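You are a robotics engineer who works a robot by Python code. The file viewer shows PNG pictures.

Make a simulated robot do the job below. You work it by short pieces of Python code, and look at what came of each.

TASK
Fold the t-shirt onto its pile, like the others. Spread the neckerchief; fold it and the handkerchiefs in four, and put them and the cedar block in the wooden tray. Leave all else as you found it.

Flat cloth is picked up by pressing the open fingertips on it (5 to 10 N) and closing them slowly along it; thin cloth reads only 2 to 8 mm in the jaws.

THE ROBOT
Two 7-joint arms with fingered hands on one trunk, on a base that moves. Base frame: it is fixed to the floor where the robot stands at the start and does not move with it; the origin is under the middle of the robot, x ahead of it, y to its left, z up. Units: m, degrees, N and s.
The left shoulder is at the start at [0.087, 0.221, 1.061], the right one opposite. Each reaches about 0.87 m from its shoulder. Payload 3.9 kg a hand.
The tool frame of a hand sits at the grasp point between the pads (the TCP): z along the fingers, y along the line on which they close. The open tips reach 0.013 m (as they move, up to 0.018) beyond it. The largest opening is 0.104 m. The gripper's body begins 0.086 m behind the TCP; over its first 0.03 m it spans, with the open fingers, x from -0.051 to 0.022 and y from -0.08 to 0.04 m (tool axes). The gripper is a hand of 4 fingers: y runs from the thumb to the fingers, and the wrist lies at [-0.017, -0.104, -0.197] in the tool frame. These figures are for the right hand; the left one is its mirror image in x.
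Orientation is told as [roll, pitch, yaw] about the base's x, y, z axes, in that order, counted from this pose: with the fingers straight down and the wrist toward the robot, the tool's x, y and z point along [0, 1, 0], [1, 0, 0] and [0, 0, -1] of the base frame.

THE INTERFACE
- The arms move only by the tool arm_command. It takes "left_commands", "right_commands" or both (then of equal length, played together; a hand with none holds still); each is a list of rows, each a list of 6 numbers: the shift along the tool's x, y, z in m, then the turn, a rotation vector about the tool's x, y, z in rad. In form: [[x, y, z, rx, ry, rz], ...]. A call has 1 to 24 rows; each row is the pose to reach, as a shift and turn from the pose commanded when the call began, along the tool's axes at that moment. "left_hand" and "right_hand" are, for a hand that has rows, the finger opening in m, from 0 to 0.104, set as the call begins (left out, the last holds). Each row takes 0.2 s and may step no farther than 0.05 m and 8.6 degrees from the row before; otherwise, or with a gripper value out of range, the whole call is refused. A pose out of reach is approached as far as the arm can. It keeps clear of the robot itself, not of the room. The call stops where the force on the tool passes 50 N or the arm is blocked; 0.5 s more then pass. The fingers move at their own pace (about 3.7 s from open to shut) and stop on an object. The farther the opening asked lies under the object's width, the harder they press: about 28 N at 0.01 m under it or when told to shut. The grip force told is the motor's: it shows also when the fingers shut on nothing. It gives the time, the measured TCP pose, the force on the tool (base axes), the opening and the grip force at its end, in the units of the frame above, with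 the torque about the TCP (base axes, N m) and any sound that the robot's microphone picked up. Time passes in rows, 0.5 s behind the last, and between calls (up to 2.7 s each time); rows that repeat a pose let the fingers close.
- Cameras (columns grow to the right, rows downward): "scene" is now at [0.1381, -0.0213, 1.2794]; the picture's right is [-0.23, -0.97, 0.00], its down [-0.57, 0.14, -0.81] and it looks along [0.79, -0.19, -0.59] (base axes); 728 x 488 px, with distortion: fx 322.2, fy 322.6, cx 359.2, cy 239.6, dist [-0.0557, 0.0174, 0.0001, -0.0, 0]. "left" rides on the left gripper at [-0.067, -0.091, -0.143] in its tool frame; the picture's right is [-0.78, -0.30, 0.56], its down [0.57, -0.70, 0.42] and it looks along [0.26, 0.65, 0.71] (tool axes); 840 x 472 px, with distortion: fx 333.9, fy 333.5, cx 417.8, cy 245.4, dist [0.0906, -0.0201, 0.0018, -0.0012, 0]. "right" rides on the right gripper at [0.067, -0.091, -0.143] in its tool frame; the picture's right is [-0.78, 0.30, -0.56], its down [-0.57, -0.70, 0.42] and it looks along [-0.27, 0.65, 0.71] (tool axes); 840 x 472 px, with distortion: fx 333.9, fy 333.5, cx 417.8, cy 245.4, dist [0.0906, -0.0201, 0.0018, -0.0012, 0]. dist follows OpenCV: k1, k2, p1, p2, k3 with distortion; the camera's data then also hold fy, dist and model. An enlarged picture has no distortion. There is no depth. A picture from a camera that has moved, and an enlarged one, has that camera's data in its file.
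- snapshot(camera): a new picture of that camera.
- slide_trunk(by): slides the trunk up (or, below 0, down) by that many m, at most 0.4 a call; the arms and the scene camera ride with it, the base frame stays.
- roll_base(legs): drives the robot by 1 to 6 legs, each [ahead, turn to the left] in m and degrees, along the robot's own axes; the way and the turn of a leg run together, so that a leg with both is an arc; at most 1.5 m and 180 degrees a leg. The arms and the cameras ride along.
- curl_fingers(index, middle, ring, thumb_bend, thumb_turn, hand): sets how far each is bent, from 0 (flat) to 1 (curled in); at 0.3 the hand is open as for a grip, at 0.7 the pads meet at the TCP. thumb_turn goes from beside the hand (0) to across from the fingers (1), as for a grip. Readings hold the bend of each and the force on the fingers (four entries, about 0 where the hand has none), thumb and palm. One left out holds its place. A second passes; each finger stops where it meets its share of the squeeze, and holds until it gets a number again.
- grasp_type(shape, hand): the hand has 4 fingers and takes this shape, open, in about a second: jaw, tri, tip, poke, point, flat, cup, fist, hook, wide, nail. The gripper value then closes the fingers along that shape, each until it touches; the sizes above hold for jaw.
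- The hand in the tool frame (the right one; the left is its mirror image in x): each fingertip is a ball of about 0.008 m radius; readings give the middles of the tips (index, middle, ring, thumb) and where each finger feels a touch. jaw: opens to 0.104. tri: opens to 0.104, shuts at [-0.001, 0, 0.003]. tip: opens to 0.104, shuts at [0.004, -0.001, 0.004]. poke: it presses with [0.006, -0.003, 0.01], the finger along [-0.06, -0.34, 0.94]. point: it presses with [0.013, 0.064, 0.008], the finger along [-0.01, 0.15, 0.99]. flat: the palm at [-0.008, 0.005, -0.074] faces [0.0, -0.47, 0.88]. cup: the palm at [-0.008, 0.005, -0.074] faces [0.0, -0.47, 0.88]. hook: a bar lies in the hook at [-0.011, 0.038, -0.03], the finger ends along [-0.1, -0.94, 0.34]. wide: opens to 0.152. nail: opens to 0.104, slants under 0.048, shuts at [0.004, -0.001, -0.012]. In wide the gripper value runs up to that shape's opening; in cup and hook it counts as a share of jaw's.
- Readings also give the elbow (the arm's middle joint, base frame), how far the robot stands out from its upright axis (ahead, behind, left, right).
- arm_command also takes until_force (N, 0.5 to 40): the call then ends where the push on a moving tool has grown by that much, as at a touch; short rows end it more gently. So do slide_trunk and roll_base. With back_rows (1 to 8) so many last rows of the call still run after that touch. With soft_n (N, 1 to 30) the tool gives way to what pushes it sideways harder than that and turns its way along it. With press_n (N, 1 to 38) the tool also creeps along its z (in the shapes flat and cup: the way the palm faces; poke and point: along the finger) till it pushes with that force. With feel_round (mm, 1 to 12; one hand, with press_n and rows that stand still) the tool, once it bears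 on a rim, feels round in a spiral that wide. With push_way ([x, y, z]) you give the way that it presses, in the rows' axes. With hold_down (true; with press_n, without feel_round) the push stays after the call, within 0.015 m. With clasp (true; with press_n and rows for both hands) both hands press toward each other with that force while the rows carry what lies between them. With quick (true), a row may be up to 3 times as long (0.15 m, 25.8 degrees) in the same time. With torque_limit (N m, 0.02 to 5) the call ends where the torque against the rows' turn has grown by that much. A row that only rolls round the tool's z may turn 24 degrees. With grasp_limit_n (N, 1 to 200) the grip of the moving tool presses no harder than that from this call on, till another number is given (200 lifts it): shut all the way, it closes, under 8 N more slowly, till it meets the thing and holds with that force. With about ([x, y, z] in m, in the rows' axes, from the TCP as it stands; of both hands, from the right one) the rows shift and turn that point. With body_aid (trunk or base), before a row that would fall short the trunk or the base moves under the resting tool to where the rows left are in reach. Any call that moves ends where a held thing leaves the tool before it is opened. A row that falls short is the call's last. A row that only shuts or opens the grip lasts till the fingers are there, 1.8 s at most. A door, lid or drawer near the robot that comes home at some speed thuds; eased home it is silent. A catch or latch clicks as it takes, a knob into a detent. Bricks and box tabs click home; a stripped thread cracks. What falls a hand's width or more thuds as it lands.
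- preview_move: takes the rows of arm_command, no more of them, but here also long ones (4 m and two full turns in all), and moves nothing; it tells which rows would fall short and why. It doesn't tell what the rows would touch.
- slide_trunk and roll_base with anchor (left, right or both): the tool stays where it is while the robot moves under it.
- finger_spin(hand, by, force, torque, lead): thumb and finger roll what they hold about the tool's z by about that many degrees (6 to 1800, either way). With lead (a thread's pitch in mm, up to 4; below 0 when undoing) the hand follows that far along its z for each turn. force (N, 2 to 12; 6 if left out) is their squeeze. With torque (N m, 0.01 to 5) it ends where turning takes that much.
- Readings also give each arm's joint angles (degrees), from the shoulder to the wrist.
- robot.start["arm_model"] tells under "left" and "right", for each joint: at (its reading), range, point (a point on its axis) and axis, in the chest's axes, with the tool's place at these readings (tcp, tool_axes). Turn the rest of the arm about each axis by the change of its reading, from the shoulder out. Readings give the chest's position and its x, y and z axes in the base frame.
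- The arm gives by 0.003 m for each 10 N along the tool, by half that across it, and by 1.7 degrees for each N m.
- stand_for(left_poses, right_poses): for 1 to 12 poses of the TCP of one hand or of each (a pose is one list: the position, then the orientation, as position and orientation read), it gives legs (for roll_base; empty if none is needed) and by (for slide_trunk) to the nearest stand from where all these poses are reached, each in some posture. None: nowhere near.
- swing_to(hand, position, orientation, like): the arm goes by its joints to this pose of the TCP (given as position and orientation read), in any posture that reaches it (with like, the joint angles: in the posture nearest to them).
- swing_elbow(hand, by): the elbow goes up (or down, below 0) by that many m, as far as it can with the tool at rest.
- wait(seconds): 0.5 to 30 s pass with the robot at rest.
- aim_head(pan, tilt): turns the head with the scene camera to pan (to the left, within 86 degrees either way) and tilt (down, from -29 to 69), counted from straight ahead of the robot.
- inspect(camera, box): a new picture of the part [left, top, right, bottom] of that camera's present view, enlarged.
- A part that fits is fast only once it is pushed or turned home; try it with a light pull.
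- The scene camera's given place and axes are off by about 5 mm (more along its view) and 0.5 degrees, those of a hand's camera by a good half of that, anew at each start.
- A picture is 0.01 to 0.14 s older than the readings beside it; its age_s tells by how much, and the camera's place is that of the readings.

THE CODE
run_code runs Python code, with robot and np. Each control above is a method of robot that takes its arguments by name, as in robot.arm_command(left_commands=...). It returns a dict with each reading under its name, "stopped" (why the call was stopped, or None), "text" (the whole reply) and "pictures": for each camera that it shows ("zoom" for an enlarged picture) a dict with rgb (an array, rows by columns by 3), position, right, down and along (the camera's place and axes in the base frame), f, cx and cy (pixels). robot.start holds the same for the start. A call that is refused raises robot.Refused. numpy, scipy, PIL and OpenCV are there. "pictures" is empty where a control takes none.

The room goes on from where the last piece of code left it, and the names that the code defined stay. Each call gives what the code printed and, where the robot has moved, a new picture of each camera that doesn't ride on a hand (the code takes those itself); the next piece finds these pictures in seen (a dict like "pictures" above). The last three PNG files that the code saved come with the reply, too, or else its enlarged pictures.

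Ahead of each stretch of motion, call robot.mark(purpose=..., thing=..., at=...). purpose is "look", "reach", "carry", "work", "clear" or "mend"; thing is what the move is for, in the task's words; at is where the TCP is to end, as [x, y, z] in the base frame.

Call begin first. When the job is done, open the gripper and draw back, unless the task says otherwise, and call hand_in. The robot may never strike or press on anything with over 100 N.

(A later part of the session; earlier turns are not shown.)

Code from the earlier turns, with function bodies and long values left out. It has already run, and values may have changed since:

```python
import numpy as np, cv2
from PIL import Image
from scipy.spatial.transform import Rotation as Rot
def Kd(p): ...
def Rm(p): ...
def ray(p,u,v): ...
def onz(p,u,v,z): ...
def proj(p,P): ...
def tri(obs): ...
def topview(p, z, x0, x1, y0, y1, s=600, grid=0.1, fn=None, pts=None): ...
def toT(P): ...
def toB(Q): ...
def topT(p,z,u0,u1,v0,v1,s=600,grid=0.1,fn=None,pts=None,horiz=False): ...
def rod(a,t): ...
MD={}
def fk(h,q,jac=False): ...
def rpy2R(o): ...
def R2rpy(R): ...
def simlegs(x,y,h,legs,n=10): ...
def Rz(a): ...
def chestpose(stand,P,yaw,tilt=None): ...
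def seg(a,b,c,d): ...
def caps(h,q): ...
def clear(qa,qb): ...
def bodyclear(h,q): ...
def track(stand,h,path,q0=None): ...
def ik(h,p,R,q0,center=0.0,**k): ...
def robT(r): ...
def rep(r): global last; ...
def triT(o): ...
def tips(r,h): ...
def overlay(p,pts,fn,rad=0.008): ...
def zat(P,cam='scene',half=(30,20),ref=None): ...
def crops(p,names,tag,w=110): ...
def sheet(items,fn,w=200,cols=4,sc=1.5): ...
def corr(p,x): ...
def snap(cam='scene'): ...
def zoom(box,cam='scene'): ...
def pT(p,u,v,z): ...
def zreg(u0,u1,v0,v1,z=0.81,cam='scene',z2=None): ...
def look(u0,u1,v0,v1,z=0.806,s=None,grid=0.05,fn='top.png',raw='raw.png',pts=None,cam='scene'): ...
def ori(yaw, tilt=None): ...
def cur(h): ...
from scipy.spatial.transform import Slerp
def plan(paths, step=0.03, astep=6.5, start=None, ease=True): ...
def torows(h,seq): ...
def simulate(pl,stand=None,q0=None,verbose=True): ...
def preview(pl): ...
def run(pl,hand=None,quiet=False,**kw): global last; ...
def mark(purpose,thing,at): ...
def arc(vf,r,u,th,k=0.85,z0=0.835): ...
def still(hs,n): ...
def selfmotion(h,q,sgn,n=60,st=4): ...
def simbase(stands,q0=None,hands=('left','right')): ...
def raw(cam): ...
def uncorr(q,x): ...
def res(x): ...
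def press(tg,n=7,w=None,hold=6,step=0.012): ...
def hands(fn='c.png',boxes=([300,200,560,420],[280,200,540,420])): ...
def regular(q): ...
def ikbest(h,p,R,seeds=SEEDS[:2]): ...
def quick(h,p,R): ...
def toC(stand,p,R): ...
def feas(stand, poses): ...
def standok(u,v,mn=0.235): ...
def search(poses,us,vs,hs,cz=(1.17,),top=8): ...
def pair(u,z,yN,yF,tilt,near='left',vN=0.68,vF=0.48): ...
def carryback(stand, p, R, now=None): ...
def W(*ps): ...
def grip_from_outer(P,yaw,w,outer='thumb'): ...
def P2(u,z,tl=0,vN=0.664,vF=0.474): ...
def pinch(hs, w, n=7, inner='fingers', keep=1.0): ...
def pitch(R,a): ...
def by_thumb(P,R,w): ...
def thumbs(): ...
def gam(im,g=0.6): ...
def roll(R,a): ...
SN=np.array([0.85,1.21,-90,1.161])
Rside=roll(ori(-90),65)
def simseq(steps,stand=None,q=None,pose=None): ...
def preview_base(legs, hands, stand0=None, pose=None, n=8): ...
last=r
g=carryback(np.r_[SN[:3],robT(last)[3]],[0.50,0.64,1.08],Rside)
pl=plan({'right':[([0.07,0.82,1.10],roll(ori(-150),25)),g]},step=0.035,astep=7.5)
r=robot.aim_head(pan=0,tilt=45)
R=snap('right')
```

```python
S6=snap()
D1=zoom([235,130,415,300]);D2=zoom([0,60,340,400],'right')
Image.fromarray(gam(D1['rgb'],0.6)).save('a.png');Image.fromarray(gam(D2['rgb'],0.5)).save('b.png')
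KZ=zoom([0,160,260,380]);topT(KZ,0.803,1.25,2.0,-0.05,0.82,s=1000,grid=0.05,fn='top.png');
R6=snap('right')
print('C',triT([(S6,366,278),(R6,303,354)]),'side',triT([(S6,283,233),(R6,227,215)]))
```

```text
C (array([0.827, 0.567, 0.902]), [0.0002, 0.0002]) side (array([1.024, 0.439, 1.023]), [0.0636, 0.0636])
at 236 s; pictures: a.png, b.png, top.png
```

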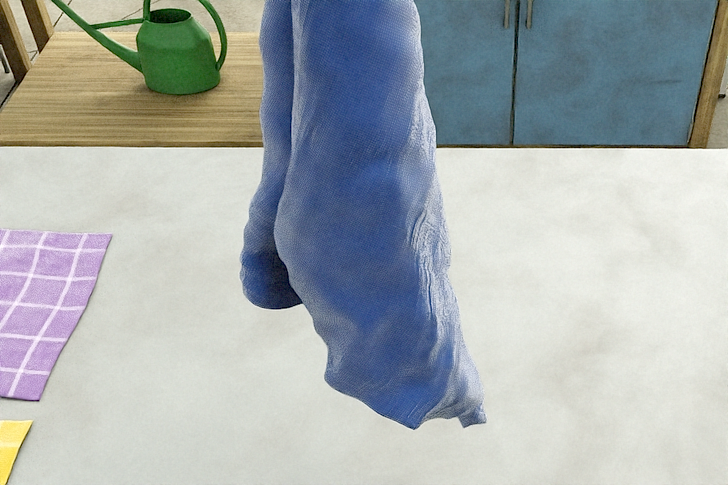

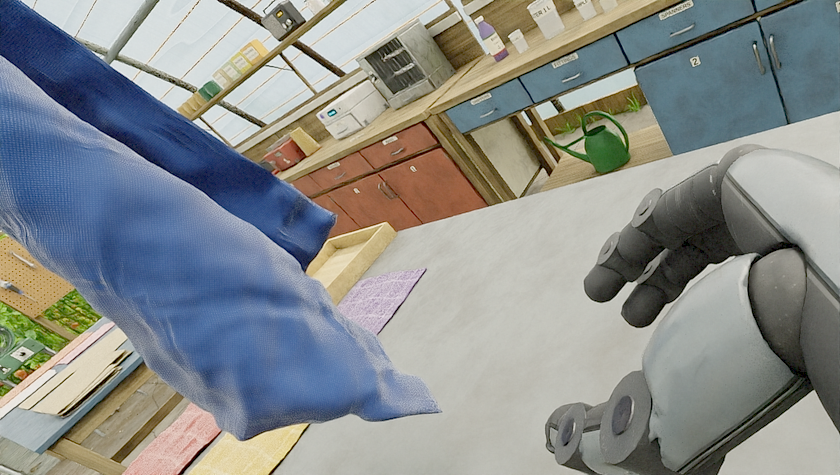

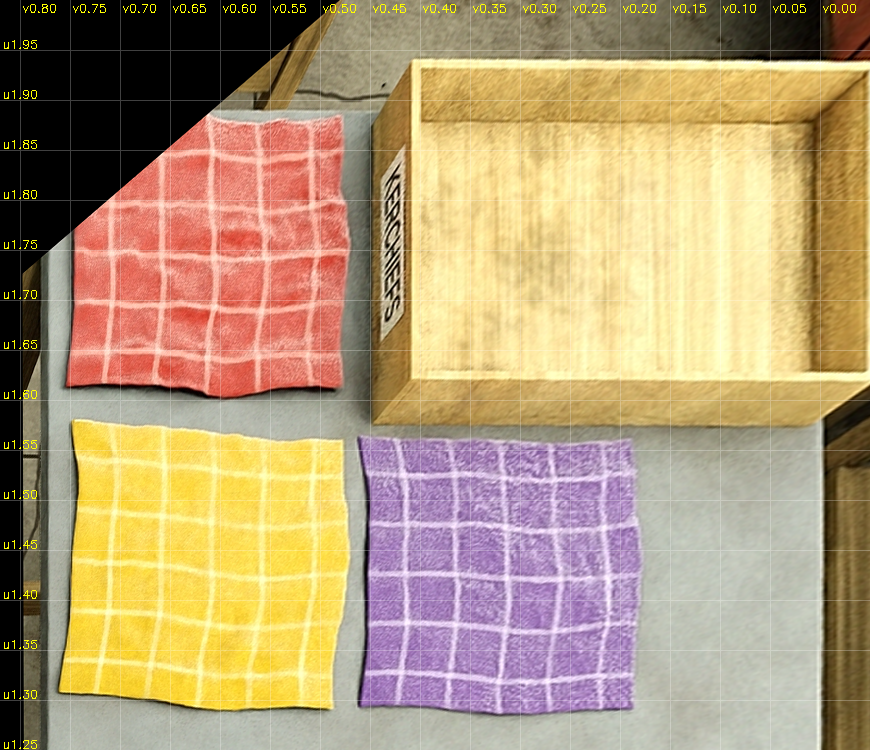

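```python
mark('reach','neckerchief',[0.85,0.56,1.04])
RAh=pitch(ori(-160),-40)
pl=plan({'left':[([0.94,0.62,1.488],RAh)],'right':[([0.67,0.57,1.07],Rside)]},step=0.016,astep=4);simulate(pl);r=preview(pl)
if 'every row' in r['text']:
    r=run(pl)
```

```text
left err mm [0, 0, 0, 0, 0, 0, 0, 0, 0, 0, 0, 0] q end [65, 49, -8, 96, 105, -70, -15]
right err mm [0, 0, 0, 0, 0, 0, 0, 0, 0, 0, 0, 0] q end [57, 72, -91, 89, 36, 25, 115]
arm clearance 0.435 body 0.253
preview: every row is in reach
left fingertips at the last pose, as now bent (base frame): [[1.68, 0.119, 1.487], [1.683, 0.101, 1.485], [1.685, 0.083, 1.488], [1.689, 0.11, 1.481]]
right fingertips at the last pose, as now bent (base frame): [[1.411, 0.111, 1.077], [1.403, 0.112, 1.059], [1.391, 0.117, 1.041], [1.424, 0.17, 1.069]]
t 238.7 stopped None stand [  0.855   1.216 -89.85    1.334]
  left [0.941 0.62  1.488] [  -0.  -40. -160.] F [0.4, -0.2, -0.2] open 0.0 grip 28.1 fing [0.0, 0.0, 0.0, 0.0, 0.0, 0.0] q [67, 58, -15, 96, 113, -63, -17]
  right [0.67 0.57 1.07] [ 65.   0. -90.] F [-0.4, 0.0, 0.3] open 0.0446 grip 0.2 fing [0.0, 0.1, 0.0, 0.0, 0.1, 0.0] q [70, 73, -107, 92, 54, 28, 103]
  * left joints allow a turn about the tool's z of [80.0, -200.0]
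  * right joints allow a turn about the tool's z of [40.0, -70.0]
at 239 s; pictures: scene
```

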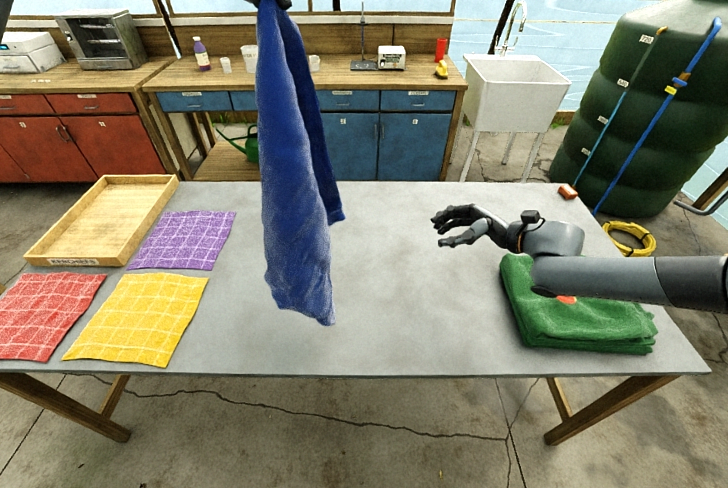

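```python
S7=snap();R7=snap('right')
D1=zoom([210,130,450,330]);D2=zoom([0,40,440,440],'right')
Image.fromarray(gam(D1['rgb'],0.6)).save('a.png');Image.fromarray(gam(D2['rgb'],0.5)).save('b.png');Image.fromarray(R7['rgb']).save('c.png')
```

```text
at 242 s; pictures: a.png, b.png, c.png
```

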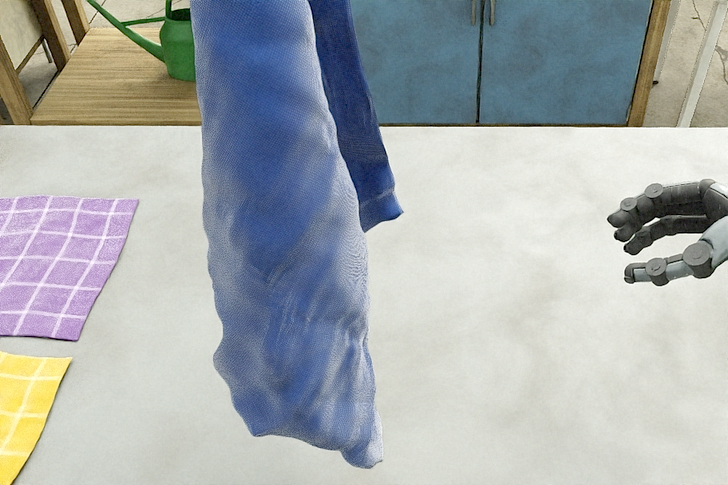

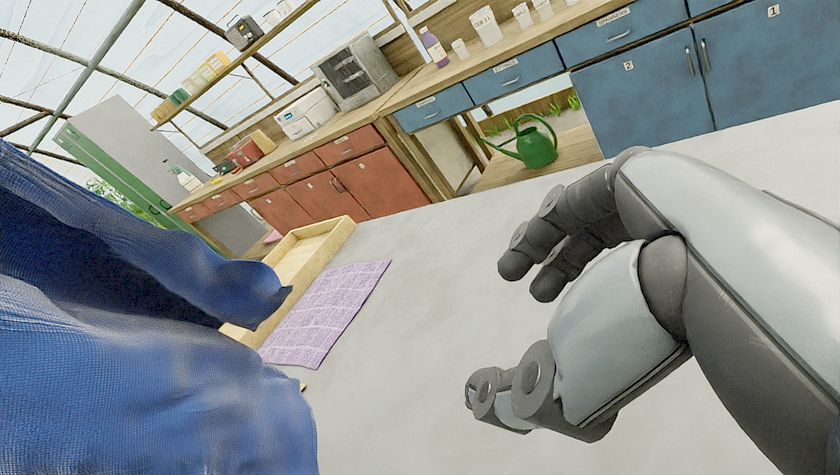

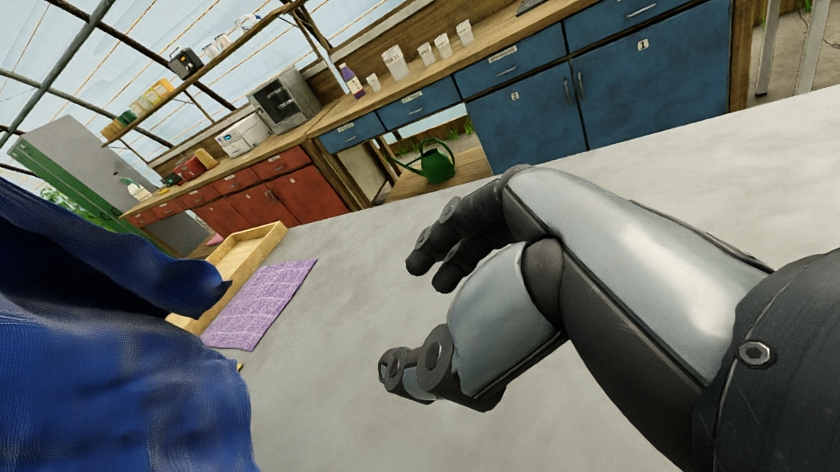

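```python
B1=zoom([305,180,365,240]);B2=zoom([130,220,260,340],'right')
Image.fromarray(gam(B1['rgb'],0.55)).save('a.png');Image.fromarray(gam(B2['rgb'],0.45)).save('b.png')
Bp=triT([(D1,402,211),(D2,293,287)]);print(Bp,np.linalg.norm(Bp[0]-cur('left')[0]))
def epi(p,u,v,q,ts):
    o,w=ray(p,u,v);P=o+np.outer(ts,w);return np.c_[toT(P).round(3),proj(q,P).round(0)]
print(epi(D1,368,229,D2,np.arange(0.68,0.82,0.02)))
print(epi(D1,394,183,D2,np.arange(0.66,0.78,0.02)))
```

```text
(array([0.876, 0.532, 1.079]), [0.0008, 0.0008]) 0.4234578925857347
[[  0.904   0.574   1.095 216.    320.   ]
 [  0.906   0.559   1.081 246.    314.   ]
 [  0.908   0.544   1.068 272.    310.   ]
 [  0.909   0.53    1.055 295.    305.   ]
 [  0.911   0.515   1.041 316.    302.   ]
 [  0.913   0.5     1.028 336.    298.   ]
 [  0.915   0.485   1.014 353.    295.   ]]
[[  0.88    0.562   1.137 191.    263.   ]
 [  0.881   0.546   1.124 225.    259.   ]
 [  0.882   0.531   1.112 255.    256.   ]
 [  0.883   0.515   1.099 282.    252.   ]
 [  0.884   0.5     1.087 306.    250.   ]
 [  0.886   0.484   1.074 328.    247.   ]]
at 242 s; pictures: a.png, b.png
```

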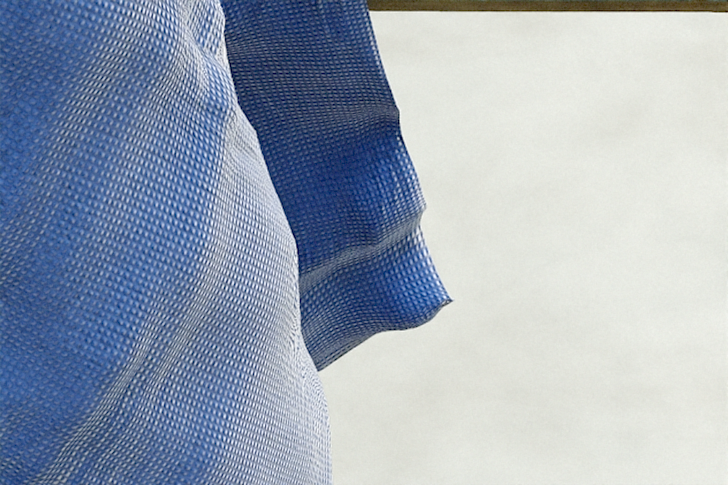

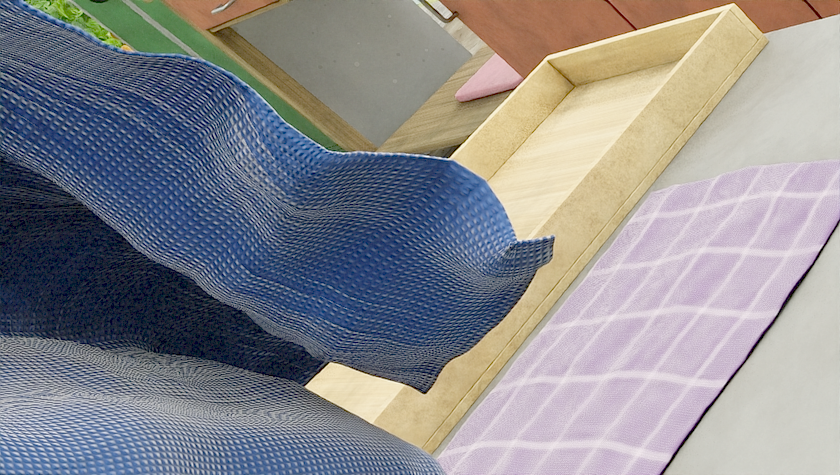

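```python
mark('reach','neckerchief',[0.897,0.536,1.095])
RB=roll(ori(-90),70)
pl=plan({'right':[([0.80,0.537,1.115],RB),([0.86,0.536,1.103],RB),([0.897,0.536,1.095],RB)]},step=[0.03,0.018,0.011]);simulate(pl);r=preview(pl)
if 'every row' in r['text']:
    r=run(pl)
    Image.fromarray(gam(zoom([250,170,560,430],'right')['rgb'],0.5)).save('b.png')
    Image.fromarray(gam(zoom([285,160,405,260])['rgb'],0.55)).save('a.png')
```

```text
right err mm [0, 0, 0, 0, 0, 0, 0, 0, 0, 0, 0, 0] q end [42, 36, -50, 88, 64, -16, 68]
arm clearance 0.278 body 0.202
preview: every row is in reach
right fingertips at the last pose, as now bent (base frame): [[1.617, 0.013, 1.103], [1.611, 0.014, 1.084], [1.6, 0.018, 1.066], [1.631, 0.072, 1.095]]
t 245.0 stopped None stand [  0.855   1.216 -89.85    1.332]
  left [0.94  0.62  1.488] [  -0.  -40. -160.] F [0.3, -0.1, -0.1] open 0.0 grip 28.0 fing [0.1, 0.1, 0.1, 0.0, 0.1, 0.0] q [67, 58, -15, 96, 113, -63, -17]
  right [0.897 0.535 1.096] [ 70.  -0. -90.] F [-0.8, -0.1, -0.1] open 0.0446 grip 0.0 fing [0.0, 0.0, 0.0, 0.0, 0.1, 0.1] q [46, 40, -58, 89, 56, -10, 82]
  * right joints allow a turn about the tool's z of [120.0, -70.0]
at 245 s; pictures: scene, b.png, a.png
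```

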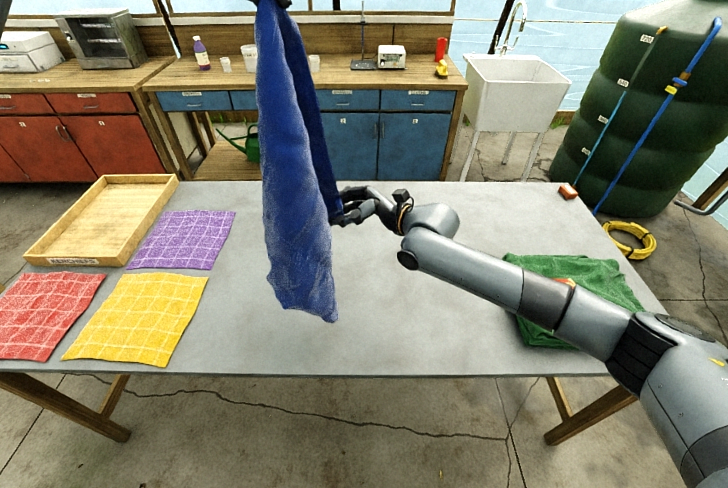

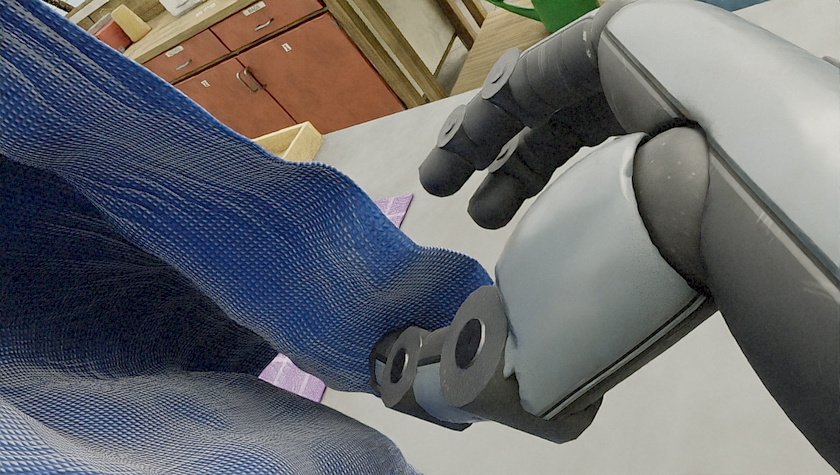

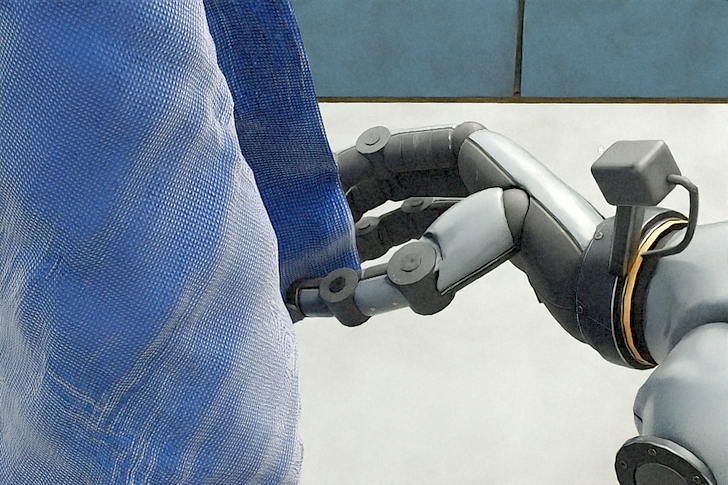

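```python
mark('work','neckerchief',[0.897,0.536,1.095])
r=robot.arm_command(**still(['right'],8),right_hand=0.0);rep(r);print(r['right_fingertips'])
Image.fromarray(gam(zoom([250,170,560,430],'right')['rgb'],0.5)).save('b.png')
Image.fromarray(gam(zoom([285,160,405,260])['rgb'],0.55)).save('a.png')
```

```text
t 249.5 stopped None stand [  0.855   1.216 -89.85    1.332]
  left [0.939 0.62  1.488] [  -0.  -40. -160.] F [0.3, -0.1, -0.5] open 0.0 grip 28.2 fing [0.0, 0.0, 0.1, 0.1, 0.0, 0.0] q [67, 58, -15, 96, 113, -63, -17]
  right [0.897 0.536 1.096] [ 70.  -0. -90.] F [-0.9, 0.1, 0.2] open 0.0 grip 27.8 fing [0.0, 0.1, 0.1, 0.1, 0.0, 0.1] q [46, 40, -58, 89, 56, -10, 82]
  * left_mean force [0.24, -0.1, -0.23]
  * right_mean force [-0.75, -0.04, 0.12]
  * right joints allow a turn about the tool's z of [120.0, -70.0]
[[0.0073, 0.0018, 0.0045], [-0.0111, 0.0024, 0.0042], [-0.0294, 0.0014, -0.0002], [-0.0021, -0.0076, 0.0025]]
at 250 s; pictures: scene, b.png, a.png
```

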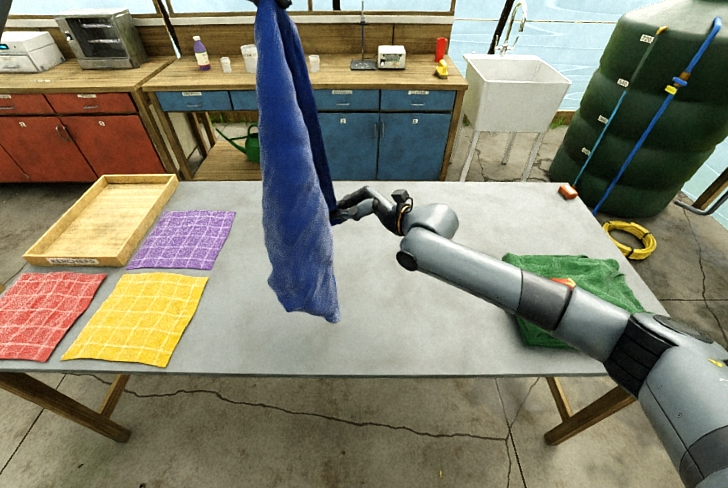

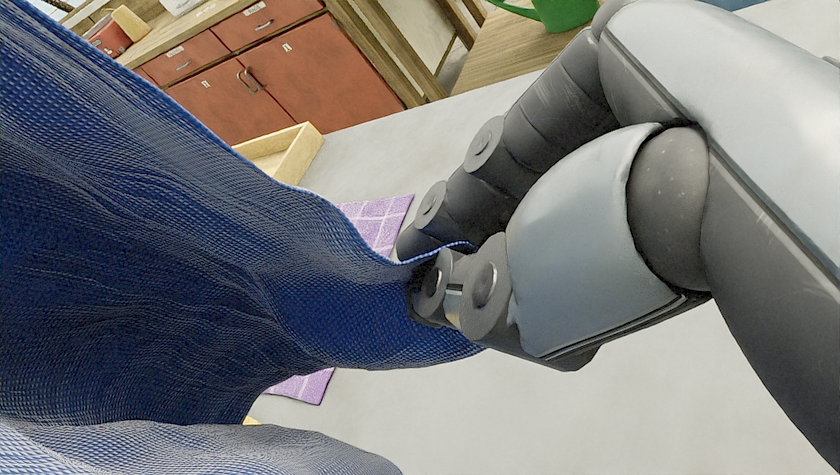

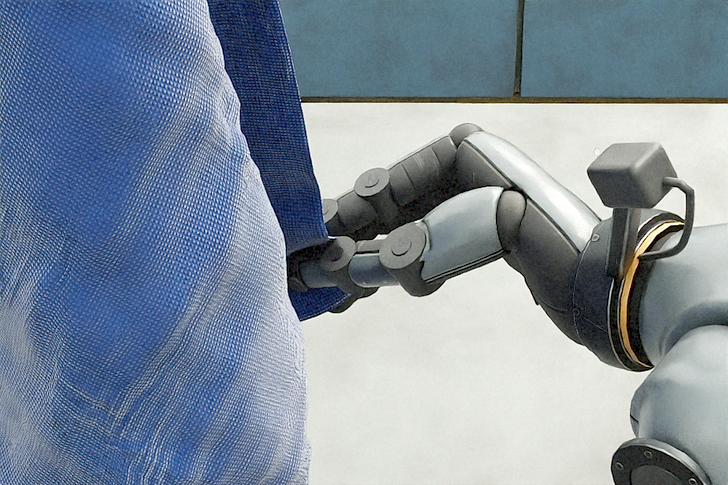

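```python
mark('work','neckerchief',[0.655,0.55,1.35])
pA,RA0=cur('left');pB,RB0=cur('right')
RLe=pitch(ori(-98),-30);RRe=pitch(ori(-82),-30)
m0=(pA+pB)/2;d0=(pA-pB)/np.linalg.norm(pA-pB);m1=np.array([0.85,0.55,1.35]);d1=np.array([1.,0,0])
wl=[];wr=[]
for t in(0.25,0.5,0.75,1):
    d=d0*(1-t)+d1*t;d/=np.linalg.norm(d);m=m0+(m1-m0)*t;hl=0.195 if t<1 else 0.198
    wl.append((m+d*hl,Slerp([0,1],Rot.from_matrix([RA0,RLe]))(t).as_matrix()));wr.append((m-d*hl,Slerp([0,1],Rot.from_matrix([RB0,RRe]))(t).as_matrix()))
pl=plan({'left':wl,'right':wr},step=0.025,astep=5);simulate(pl);r=preview(pl)
if 'every row' in r['text']:
    r=run(pl);print(r['left_fingertips'],r['right_fingertips'])
    Image.fromarray(gam(np.vstack([snap('left')['rgb'],snap('right')['rgb']]),0.7)).save('c.png')
```

```text
left err mm [0, 0, 0, 0, 0, 0, 0, 0, 0, 0, 0, 0, 0, 0, 0, 0] q end [57, 73, -39, 118, 42, -60, 56]
right err mm [0, 0, 0, 0, 0, 0, 0, 0, 0, 0, 0, 0, 0, 0, 0, 0] q end [56, 75, -38, 118, 43, -59, 56]
arm clearance 0.255 body 0.216
preview: every row is in reach
left fingertips at the last pose, as now bent (base frame): [[1.76, 0.013, 1.348], [1.777, 0.007, 1.347], [1.794, 0.0, 1.35], [1.772, 0.017, 1.344]]
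right fingertips at the last pose, as now bent (base frame): [[1.395, 0.122, 1.348], [1.378, 0.124, 1.348], [1.36, 0.13, 1.351], [1.388, 0.132, 1.344]]
t 253.9 stopped None stand [  0.855   1.216 -89.85    1.332]
  left [1.047 0.549 1.351] [  0. -30. -98.] F [-3.1, 0.9, 0.3] open 0.0 grip 28.3 fing [0.0, 0.0, 0.1, 0.1, 0.1, 0.0] q [55, 71, -36, 118, 41, -62, 55]
  right [0.654 0.55  1.352] [ -0. -30. -82.] F [3.2, -1.3, -0.5] open 0.0 grip 27.9 fing [0.0, 0.0, 0.0, 0.0, 0.0, 0.0] q [64, 82, -49, 119, 45, -54, 61]
  * left joints allow a turn about the tool's z of [210.0, -120.0]
  * right joints allow a turn about the tool's z of [120.0, -210.0]
[[-0.0071, 0.0023, 0.0038], [0.0112, 0.0003, 0.0041], [0.0291, 0.0013, 0.0006], [0.0023, -0.0065, 0.0035]] [[0.0073, 0.0018, 0.0045], [-0.0111, 0.0028, 0.0045], [-0.0294, 0.0014, -0.0002], [-0.0031, -0.008, 0.0028]]
at 255 s; pictures: scene, c.png
```

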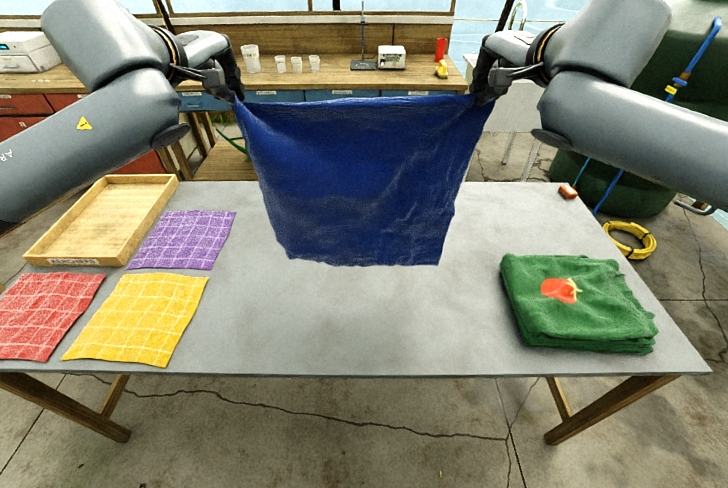

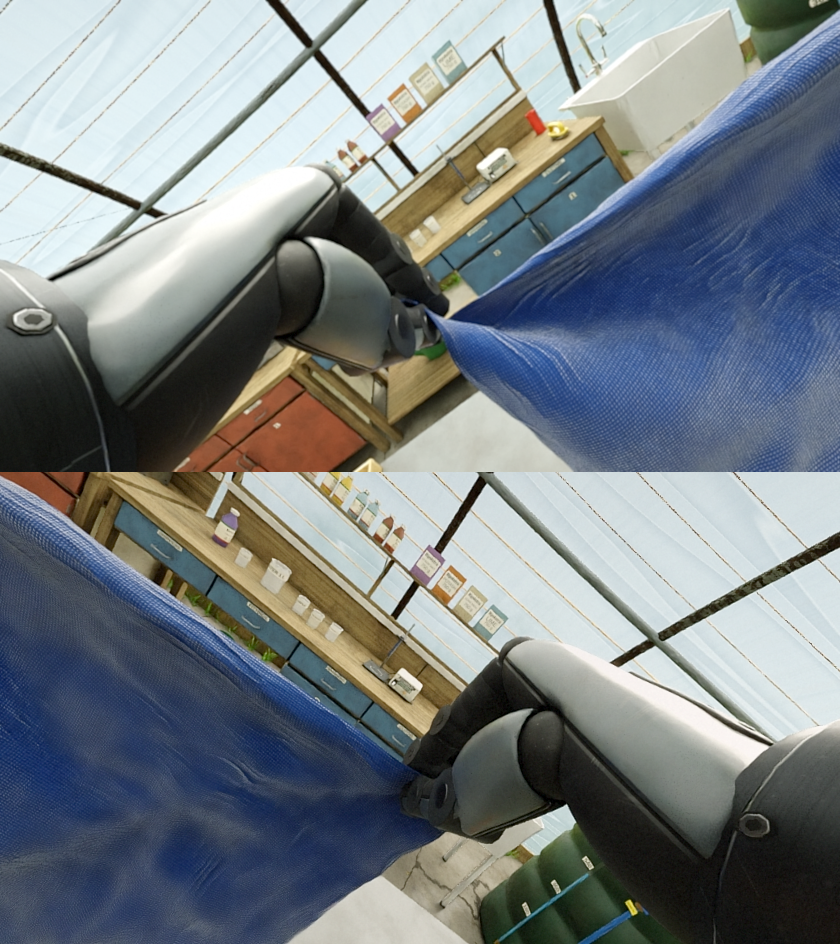

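```python
S8=snap();L8=snap('left');R8=snap('right')
for uv in((290,258),(438,265)):
    o,w=ray(S8,*uv);oT=toT(o);wT=toT(o+w)-oT;print((oT+wT*(0.55-oT[1])/wT[1]).round(3))
def LP(v,z,yl,pl_,yr,pr,hw=0.191): return {'left':(np.array([0.85+hw,v,z]),pitch(ori(yl),pl_)),'right':(np.array([0.85-hw,v,z]),pitch(ori(yr),pr))}
_=simseq([('arm',W(LP(0.45,1.32,-105,-30,-80,-30))),('base',[[0.11,0]],(),-0.08),('arm',W(LP(0.40,1.15,-120,-20,-75,-25),LP(0.55,0.99,-160,-8,-65,-15),LP(0.69,0.85,-195,0,-55,-10),LP(0.725,0.828,-205,0,-50,-10)))])
```

```text
[1.015 0.55  0.959]
[0.647 0.55  0.934]
arm stand [  0.86   1.22 -89.85   1.33] err 0.000 clr 0.257 body 0.267 jm 33 q2max [68, 75] [[66, 61, -48, 94, 48, -45, 41], [68, 64, -54, 95, 44, -46, 50]] 
base stand [  0.86   1.11 -89.85   1.25] err 0.000 clr 0.266 body 0.268 jm 49 q2max [61, 64] [[66, 61, -48, 94, 48, -45, 41], [68, 64, -54, 95, 44, -46, 50]] [[1.04, 0.34, 1.24], [0.66, 0.34, 1.24]]
arm stand [  0.86   1.11 -89.85   1.25] err 0.000 clr 0.284 body 0.113 jm 15 q2max [68, 87] [[24, 67, -50, 117, 98, -65, -77], [6, 85, -64, 122, -35, -11, 91]]
at 256 s; pictures: none, as the robot has not moved
```

```python
mark('work','neckerchief',[0.66,0.725,0.83])
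r=run(plan(W(LP(0.45,1.325,-105,-30,-80,-30)),step=0.022),quiet=True)
r=robot.roll_base(legs=[[0.11,0]]);last=r
r=robot.slide_trunk(by=-0.08);rep(r)
pl=plan(W(LP(0.41,1.15,-120,-20,-75,-22),LP(0.55,0.995,-160,-8,-62,-10),LP(0.685,0.855,-195,0,-50,-3),LP(0.72,0.83,-205,0,-45,0)),step=[0.028,0.03,0.03,0.014])
simulate(pl);r=preview(pl)
```

```text
t 261.7 stopped None stand [  0.855   1.1   -89.35    1.257]
  left [1.045 0.339 1.243] [   0.  -30. -105.] F [-0.8, 0.6, 0.2] open 0.0 grip 27.9 fing [0.0, 0.0, 0.0, 0.0, 0.0, 0.0] q [62, 58, -43, 94, 46, -48, 38]
  right [0.659 0.338 1.242] [  0. -30. -80.] F [0.1, 0.1, -0.6] open 0.0 grip 28.1 fing [0.0, 0.1, 0.0, 0.0, 0.0, 0.0] q [68, 65, -55, 95, 43, -46, 52]
left err mm [0, 0, 0, 0, 0, 0, 0, 0, 0, 0, 0, 0, 0, 0, 0, 0, 0, 0, 0, 0, 0] q end [25, 67, -51, 117, 98, -65, -77]
right err mm [0, 0, 0, 0, 0, 0, 0, 0, 0, 0, 0, 0, 0, 0, 0, 0, 0, 0, 0, 0, 0] q end [34, 88, -90, 128, -2, -18, 64]
arm clearance 0.279 body 0.126
preview: every row is in reach
left fingertips at the last pose, as now bent (base frame): [[1.812, 0.187, 0.827], [1.802, 0.172, 0.826], [1.789, 0.159, 0.829], [1.813, 0.174, 0.828]]
right fingertips at the last pose, as now bent (base frame): [[1.451, 0.292, 0.827], [1.436, 0.283, 0.826], [1.419, 0.276, 0.831], [1.438, 0.296, 0.828]]
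at 262 s; pictures: scene
```

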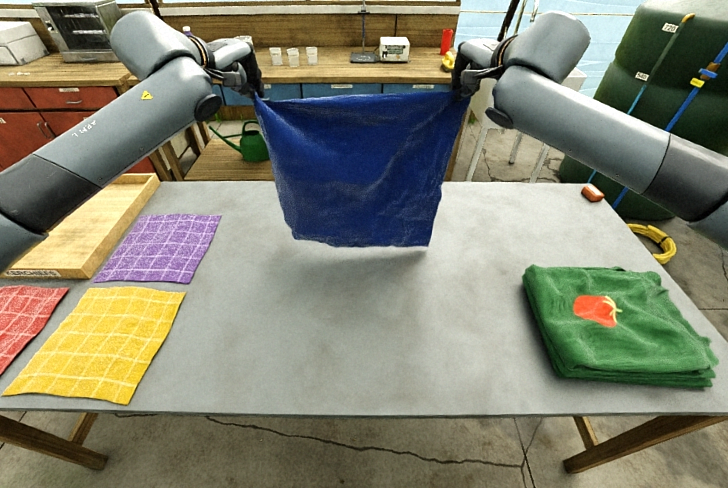

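```python
r=run(pl)
Image.fromarray(gam(np.vstack([snap('left')['rgb'],snap('right')['rgb']]),0.7)).save('c.png')
p=look(0.55,1.15,0.22,0.8,z=0.803)
```

```text
t 268.8 stopped None stand [  0.855   1.1   -89.35    1.256]
  left [1.04  0.722 0.829] [  0.  -0. 155.] F [-4.2, 1.2, -0.1] open 0.0 grip 28.5 fing [0.0, 0.1, 0.0, 0.1, 0.1, 0.0] q [27, 68, -53, 116, 99, -63, -78]
  right [0.661 0.723 0.83 ] [  1.  -0. -45.] F [3.7, -1.7, -0.5] open 0.0 grip 27.7 fing [0.0, 0.1, 0.1, 0.0, 0.1, 0.0] q [16, 85, -70, 131, 15, -22, 44]
  * left joints allow a turn about the tool's z of [190.0, -210.0]
  * right joints allow a turn about the tool's z of [140.0, -20.0]
at 269 s; pictures: scene, c.png, raw.png, top.png
```

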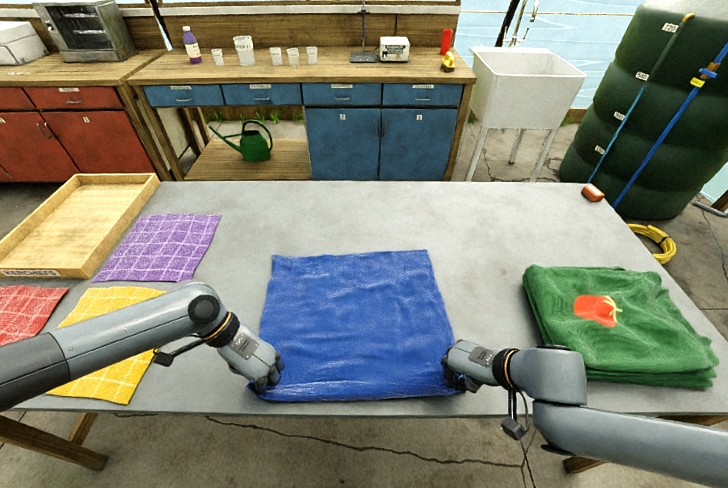

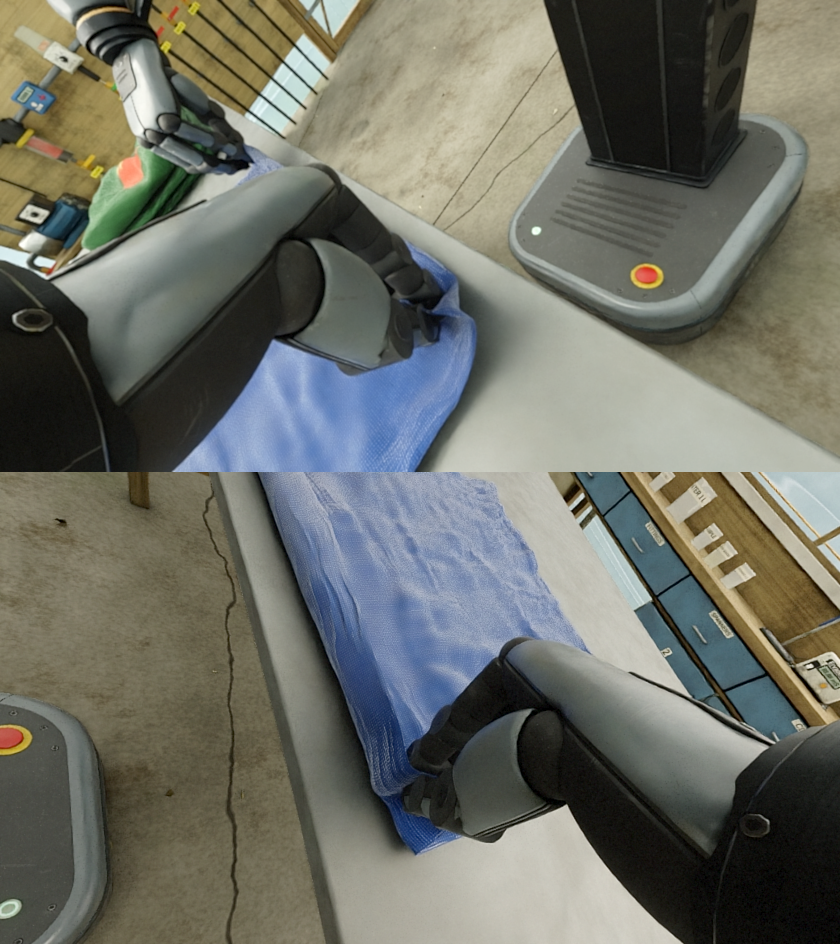

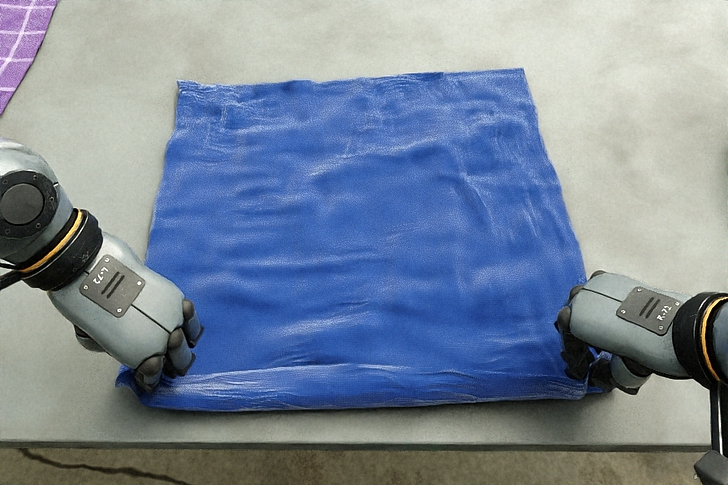

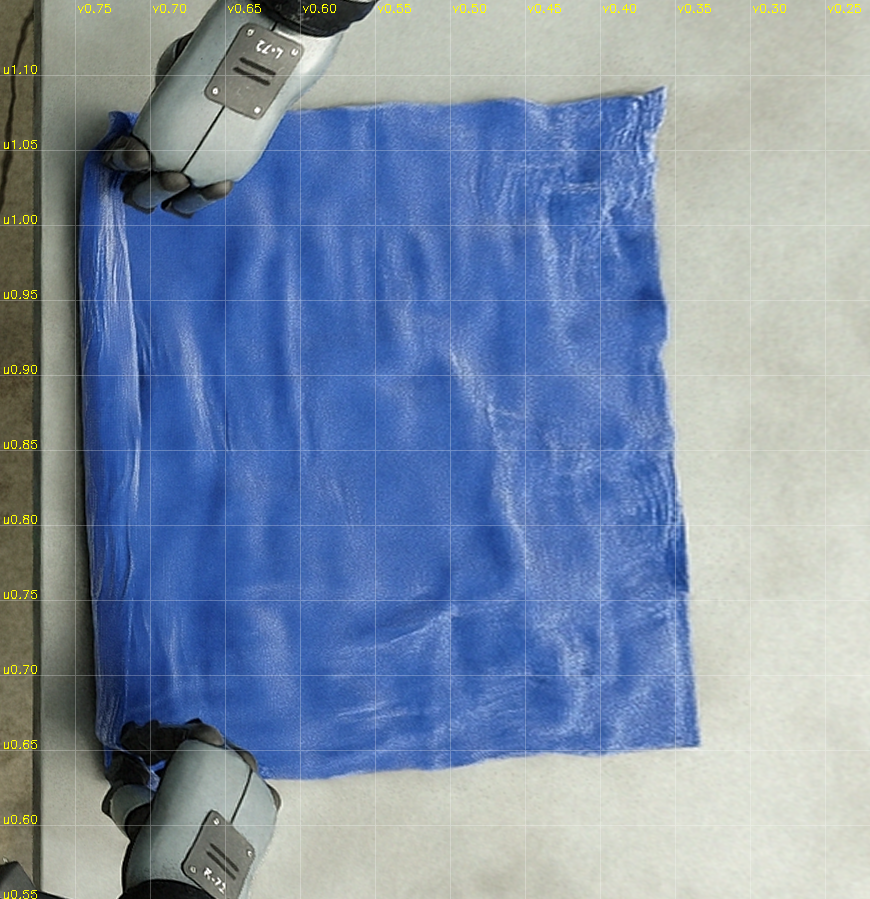

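```python
mark('work','neckerchief',[0.655,0.78,0.82])
pl=plan({'left':[([1.035,0.716,0.8195],ori(-200))],'right':[([0.666,0.717,0.8175],ori(-50))]},step=0.004);simulate(pl)
r=run(pl,quiet=True)
pl=plan({'left':[([1.036,0.718,0.8195],ori(-200))],'right':[([0.661,0.722,0.8175],ori(-50))]},step=0.002)
r=run(pl,hand=0.016)
a=zreg(0.58,1.12,0.6,0.8,z=0.803)
r=robot.roll_base(legs=[[-0.06,0]]);rep(r)
b=zreg(0.58,1.12,0.6,0.8,z=0.803)
Image.fromarray(gam(np.vstack([a['rgb'],b['rgb']]),0.8)).save('a.png')
Image.fromarray(gam(np.vstack([snap('left')['rgb'],snap('right')['rgb']]),0.7)).save('c.png')
```

```text
left err mm [0, 0, 0, 0] q end [23, 66, -51, 116, 95, -62, -73]
right err mm [0, 0, 0, 0] q end [27, 84, -84, 127, -3, -23, 66]
arm clearance 0.294 body 0.121
t 272.0 stopped None stand [  0.855   1.1   -89.35    1.256]
  left [1.036 0.718 0.82 ] [ -0.   0. 160.] F [0.0, 0.0, 0.1] open 0.0166 grip 0.0 fing [0.0, 0.0, 0.1, 0.1, 0.1, 0.1] q [26, 68, -54, 116, 97, -60, -73]
  right [0.661 0.722 0.818] [ -0.   0. -50.] F [-0.6, -0.3, 0.2] open 0.0176 grip 0.1 fing [0.1, 0.1, 0.0, 0.1, 0.0, 0.0] q [11, 81, -66, 129, 9, -26, 49]
  * left joints allow a turn about the tool's z of [190.0, -200.0]
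  * right joints allow a turn about the tool's z of [140.0, -30.0]
t 274.7 stopped None stand [  0.856   1.164 -89.65    1.256]
  left [1.036 0.778 0.82 ] [  0.   0. 160.] F [0.2, 0.2, -0.1] open 0.0162 grip 0.1 fing [0.1, 0.1, 0.0, 0.0, 0.1, 0.0] q [26, 68, -54, 116, 96, -59, -73]
  right [0.66  0.782 0.818] [  0.   0. -50.] F [-0.2, -0.1, -0.1] open 0.0176 grip 0.0 fing [0.1, 0.0, 0.0, 0.0, 0.0, 0.0] q [11, 81, -66, 129, 9, -26, 50]
at 275 s; pictures: scene, a.png, c.png
```

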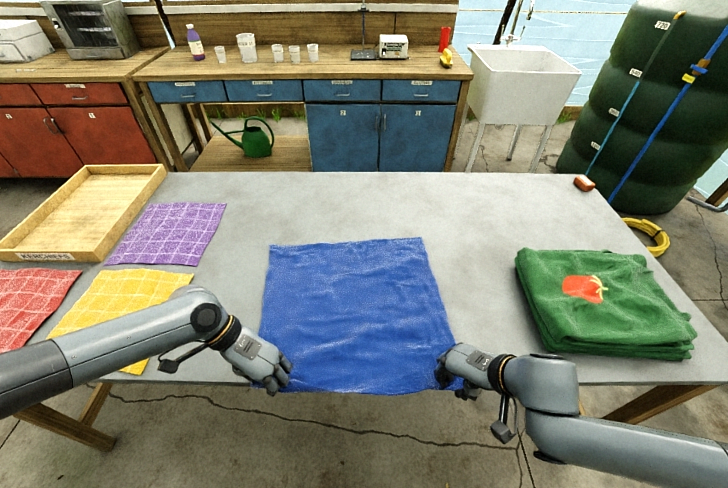

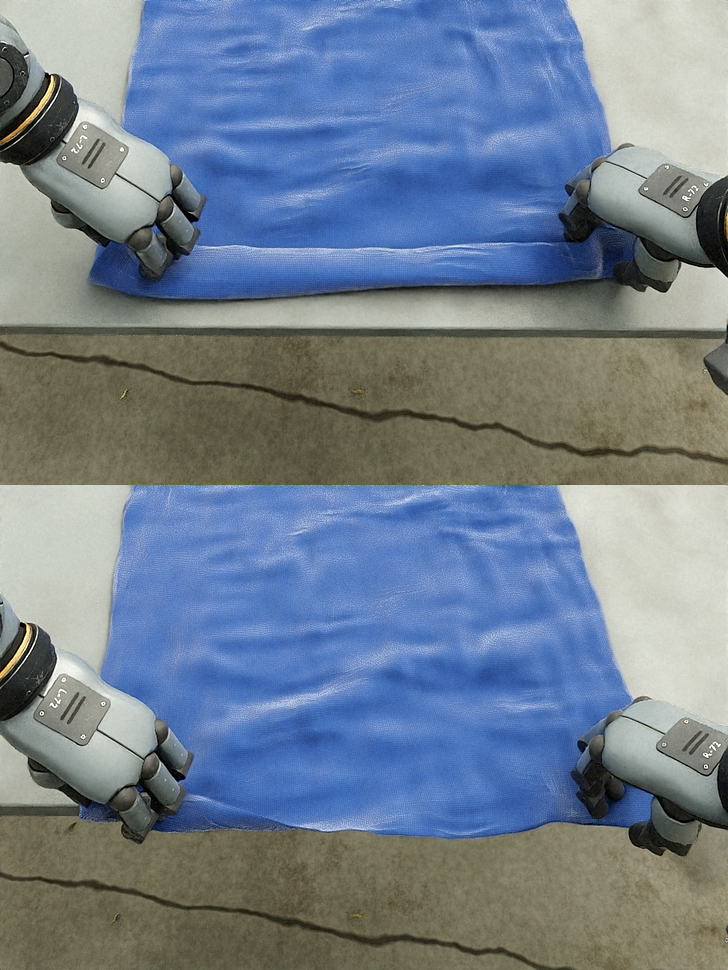

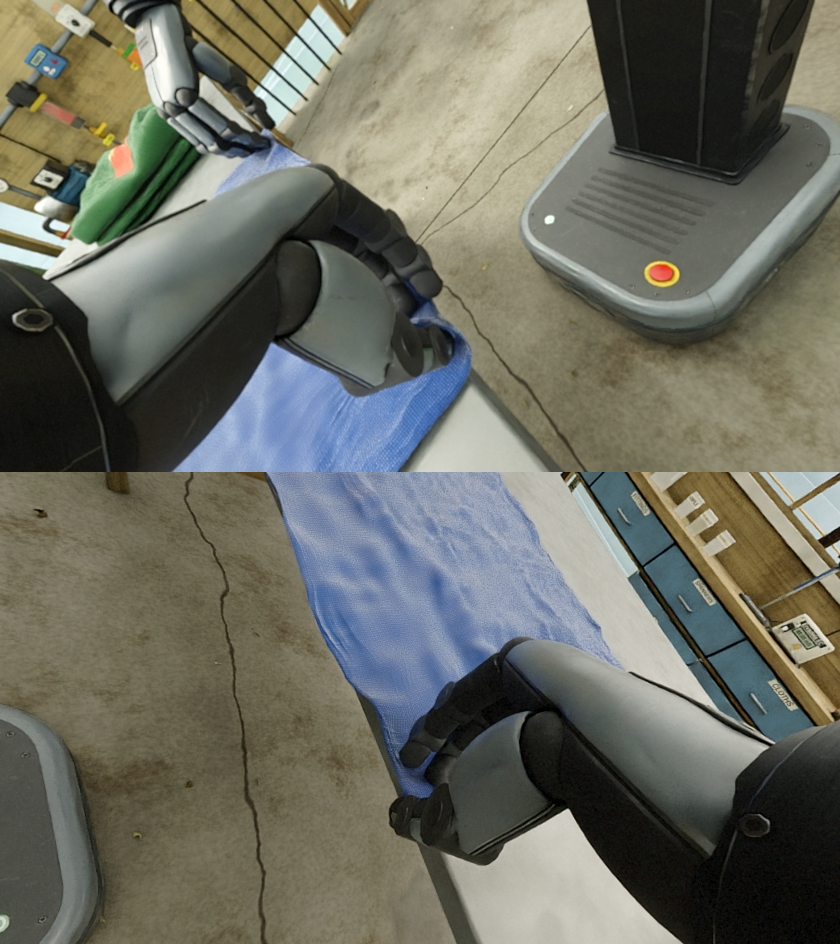

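```python
mark('clear','neckerchief',[1.06,0.72,0.92])
pl=plan({'left':[([1.042,0.808,0.82],ori(-200)),([1.05,0.805,0.86],ori(-190)),([1.08,0.70,0.92],ori(-130))],'right':[([0.655,0.79,0.825],ori(-50)),([0.645,0.785,0.862],ori(-52)),([0.62,0.70,0.92],ori(-70))]},step=[0.01,0.016,0.03],astep=7.5)
simulate(pl);r=preview(pl)
if 'every row' in r['text']:
    r=run(pl,hand={'left':None,'right':None})
    p=look(0.55,1.15,0.27,0.85,z=0.803)
    Image.fromarray(gam(np.vstack([snap('left')['rgb'],snap('right')['rgb']]),0.7)).save('c.png')
```

```text
left err mm [0, 0, 0, 0, 0, 0, 0, 0, 0, 0, 0, 0, 0, 0] q end [-2, 60, -18, 131, 53, -58, 2]
right err mm [0, 0, 0, 0, 0, 0, 0, 0, 0, 0, 0, 0, 0, 0] q end [22, 91, -58, 134, 28, -38, 61]
arm clearance 0.303 body 0.118
preview: every row is in reach
left fingertips at the last pose, as now bent (base frame): [[1.823, 0.146, 0.916], [1.834, 0.131, 0.916], [1.845, 0.114, 0.919], [1.855, 0.158, 0.917]]
right fingertips at the last pose, as now bent (base frame): [[1.41, 0.265, 0.916], [1.391, 0.264, 0.916], [1.371, 0.262, 0.92], [1.4, 0.297, 0.917]]
t 279.2 stopped None stand [  0.856   1.164 -89.65    1.256]
  left [1.08  0.7   0.919] [   0.    0. -130.] F [0.4, 0.2, 0.1] open 0.0162 grip 0.0 fing [0.0, 0.0, 0.1, 0.0, 0.0, 0.0] q [13, 84, -41, 132, 54, -37, 19]
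  right [0.62 0.7  0.92] [  0.   0. -70.] F [-0.5, 0.0, -0.3] open 0.0176 grip 0.0 fing [0.0, 0.0, 0.1, 0.0, 0.1, 0.1] q [21, 90, -56, 135, 28, -38, 59]
  * left joints allow a turn about the tool's z of [200.0, -100.0]
  * right joints allow a turn about the tool's z of [120.0, -20.0]
at 279 s; pictures: scene, raw.png, top.png, c.png
```

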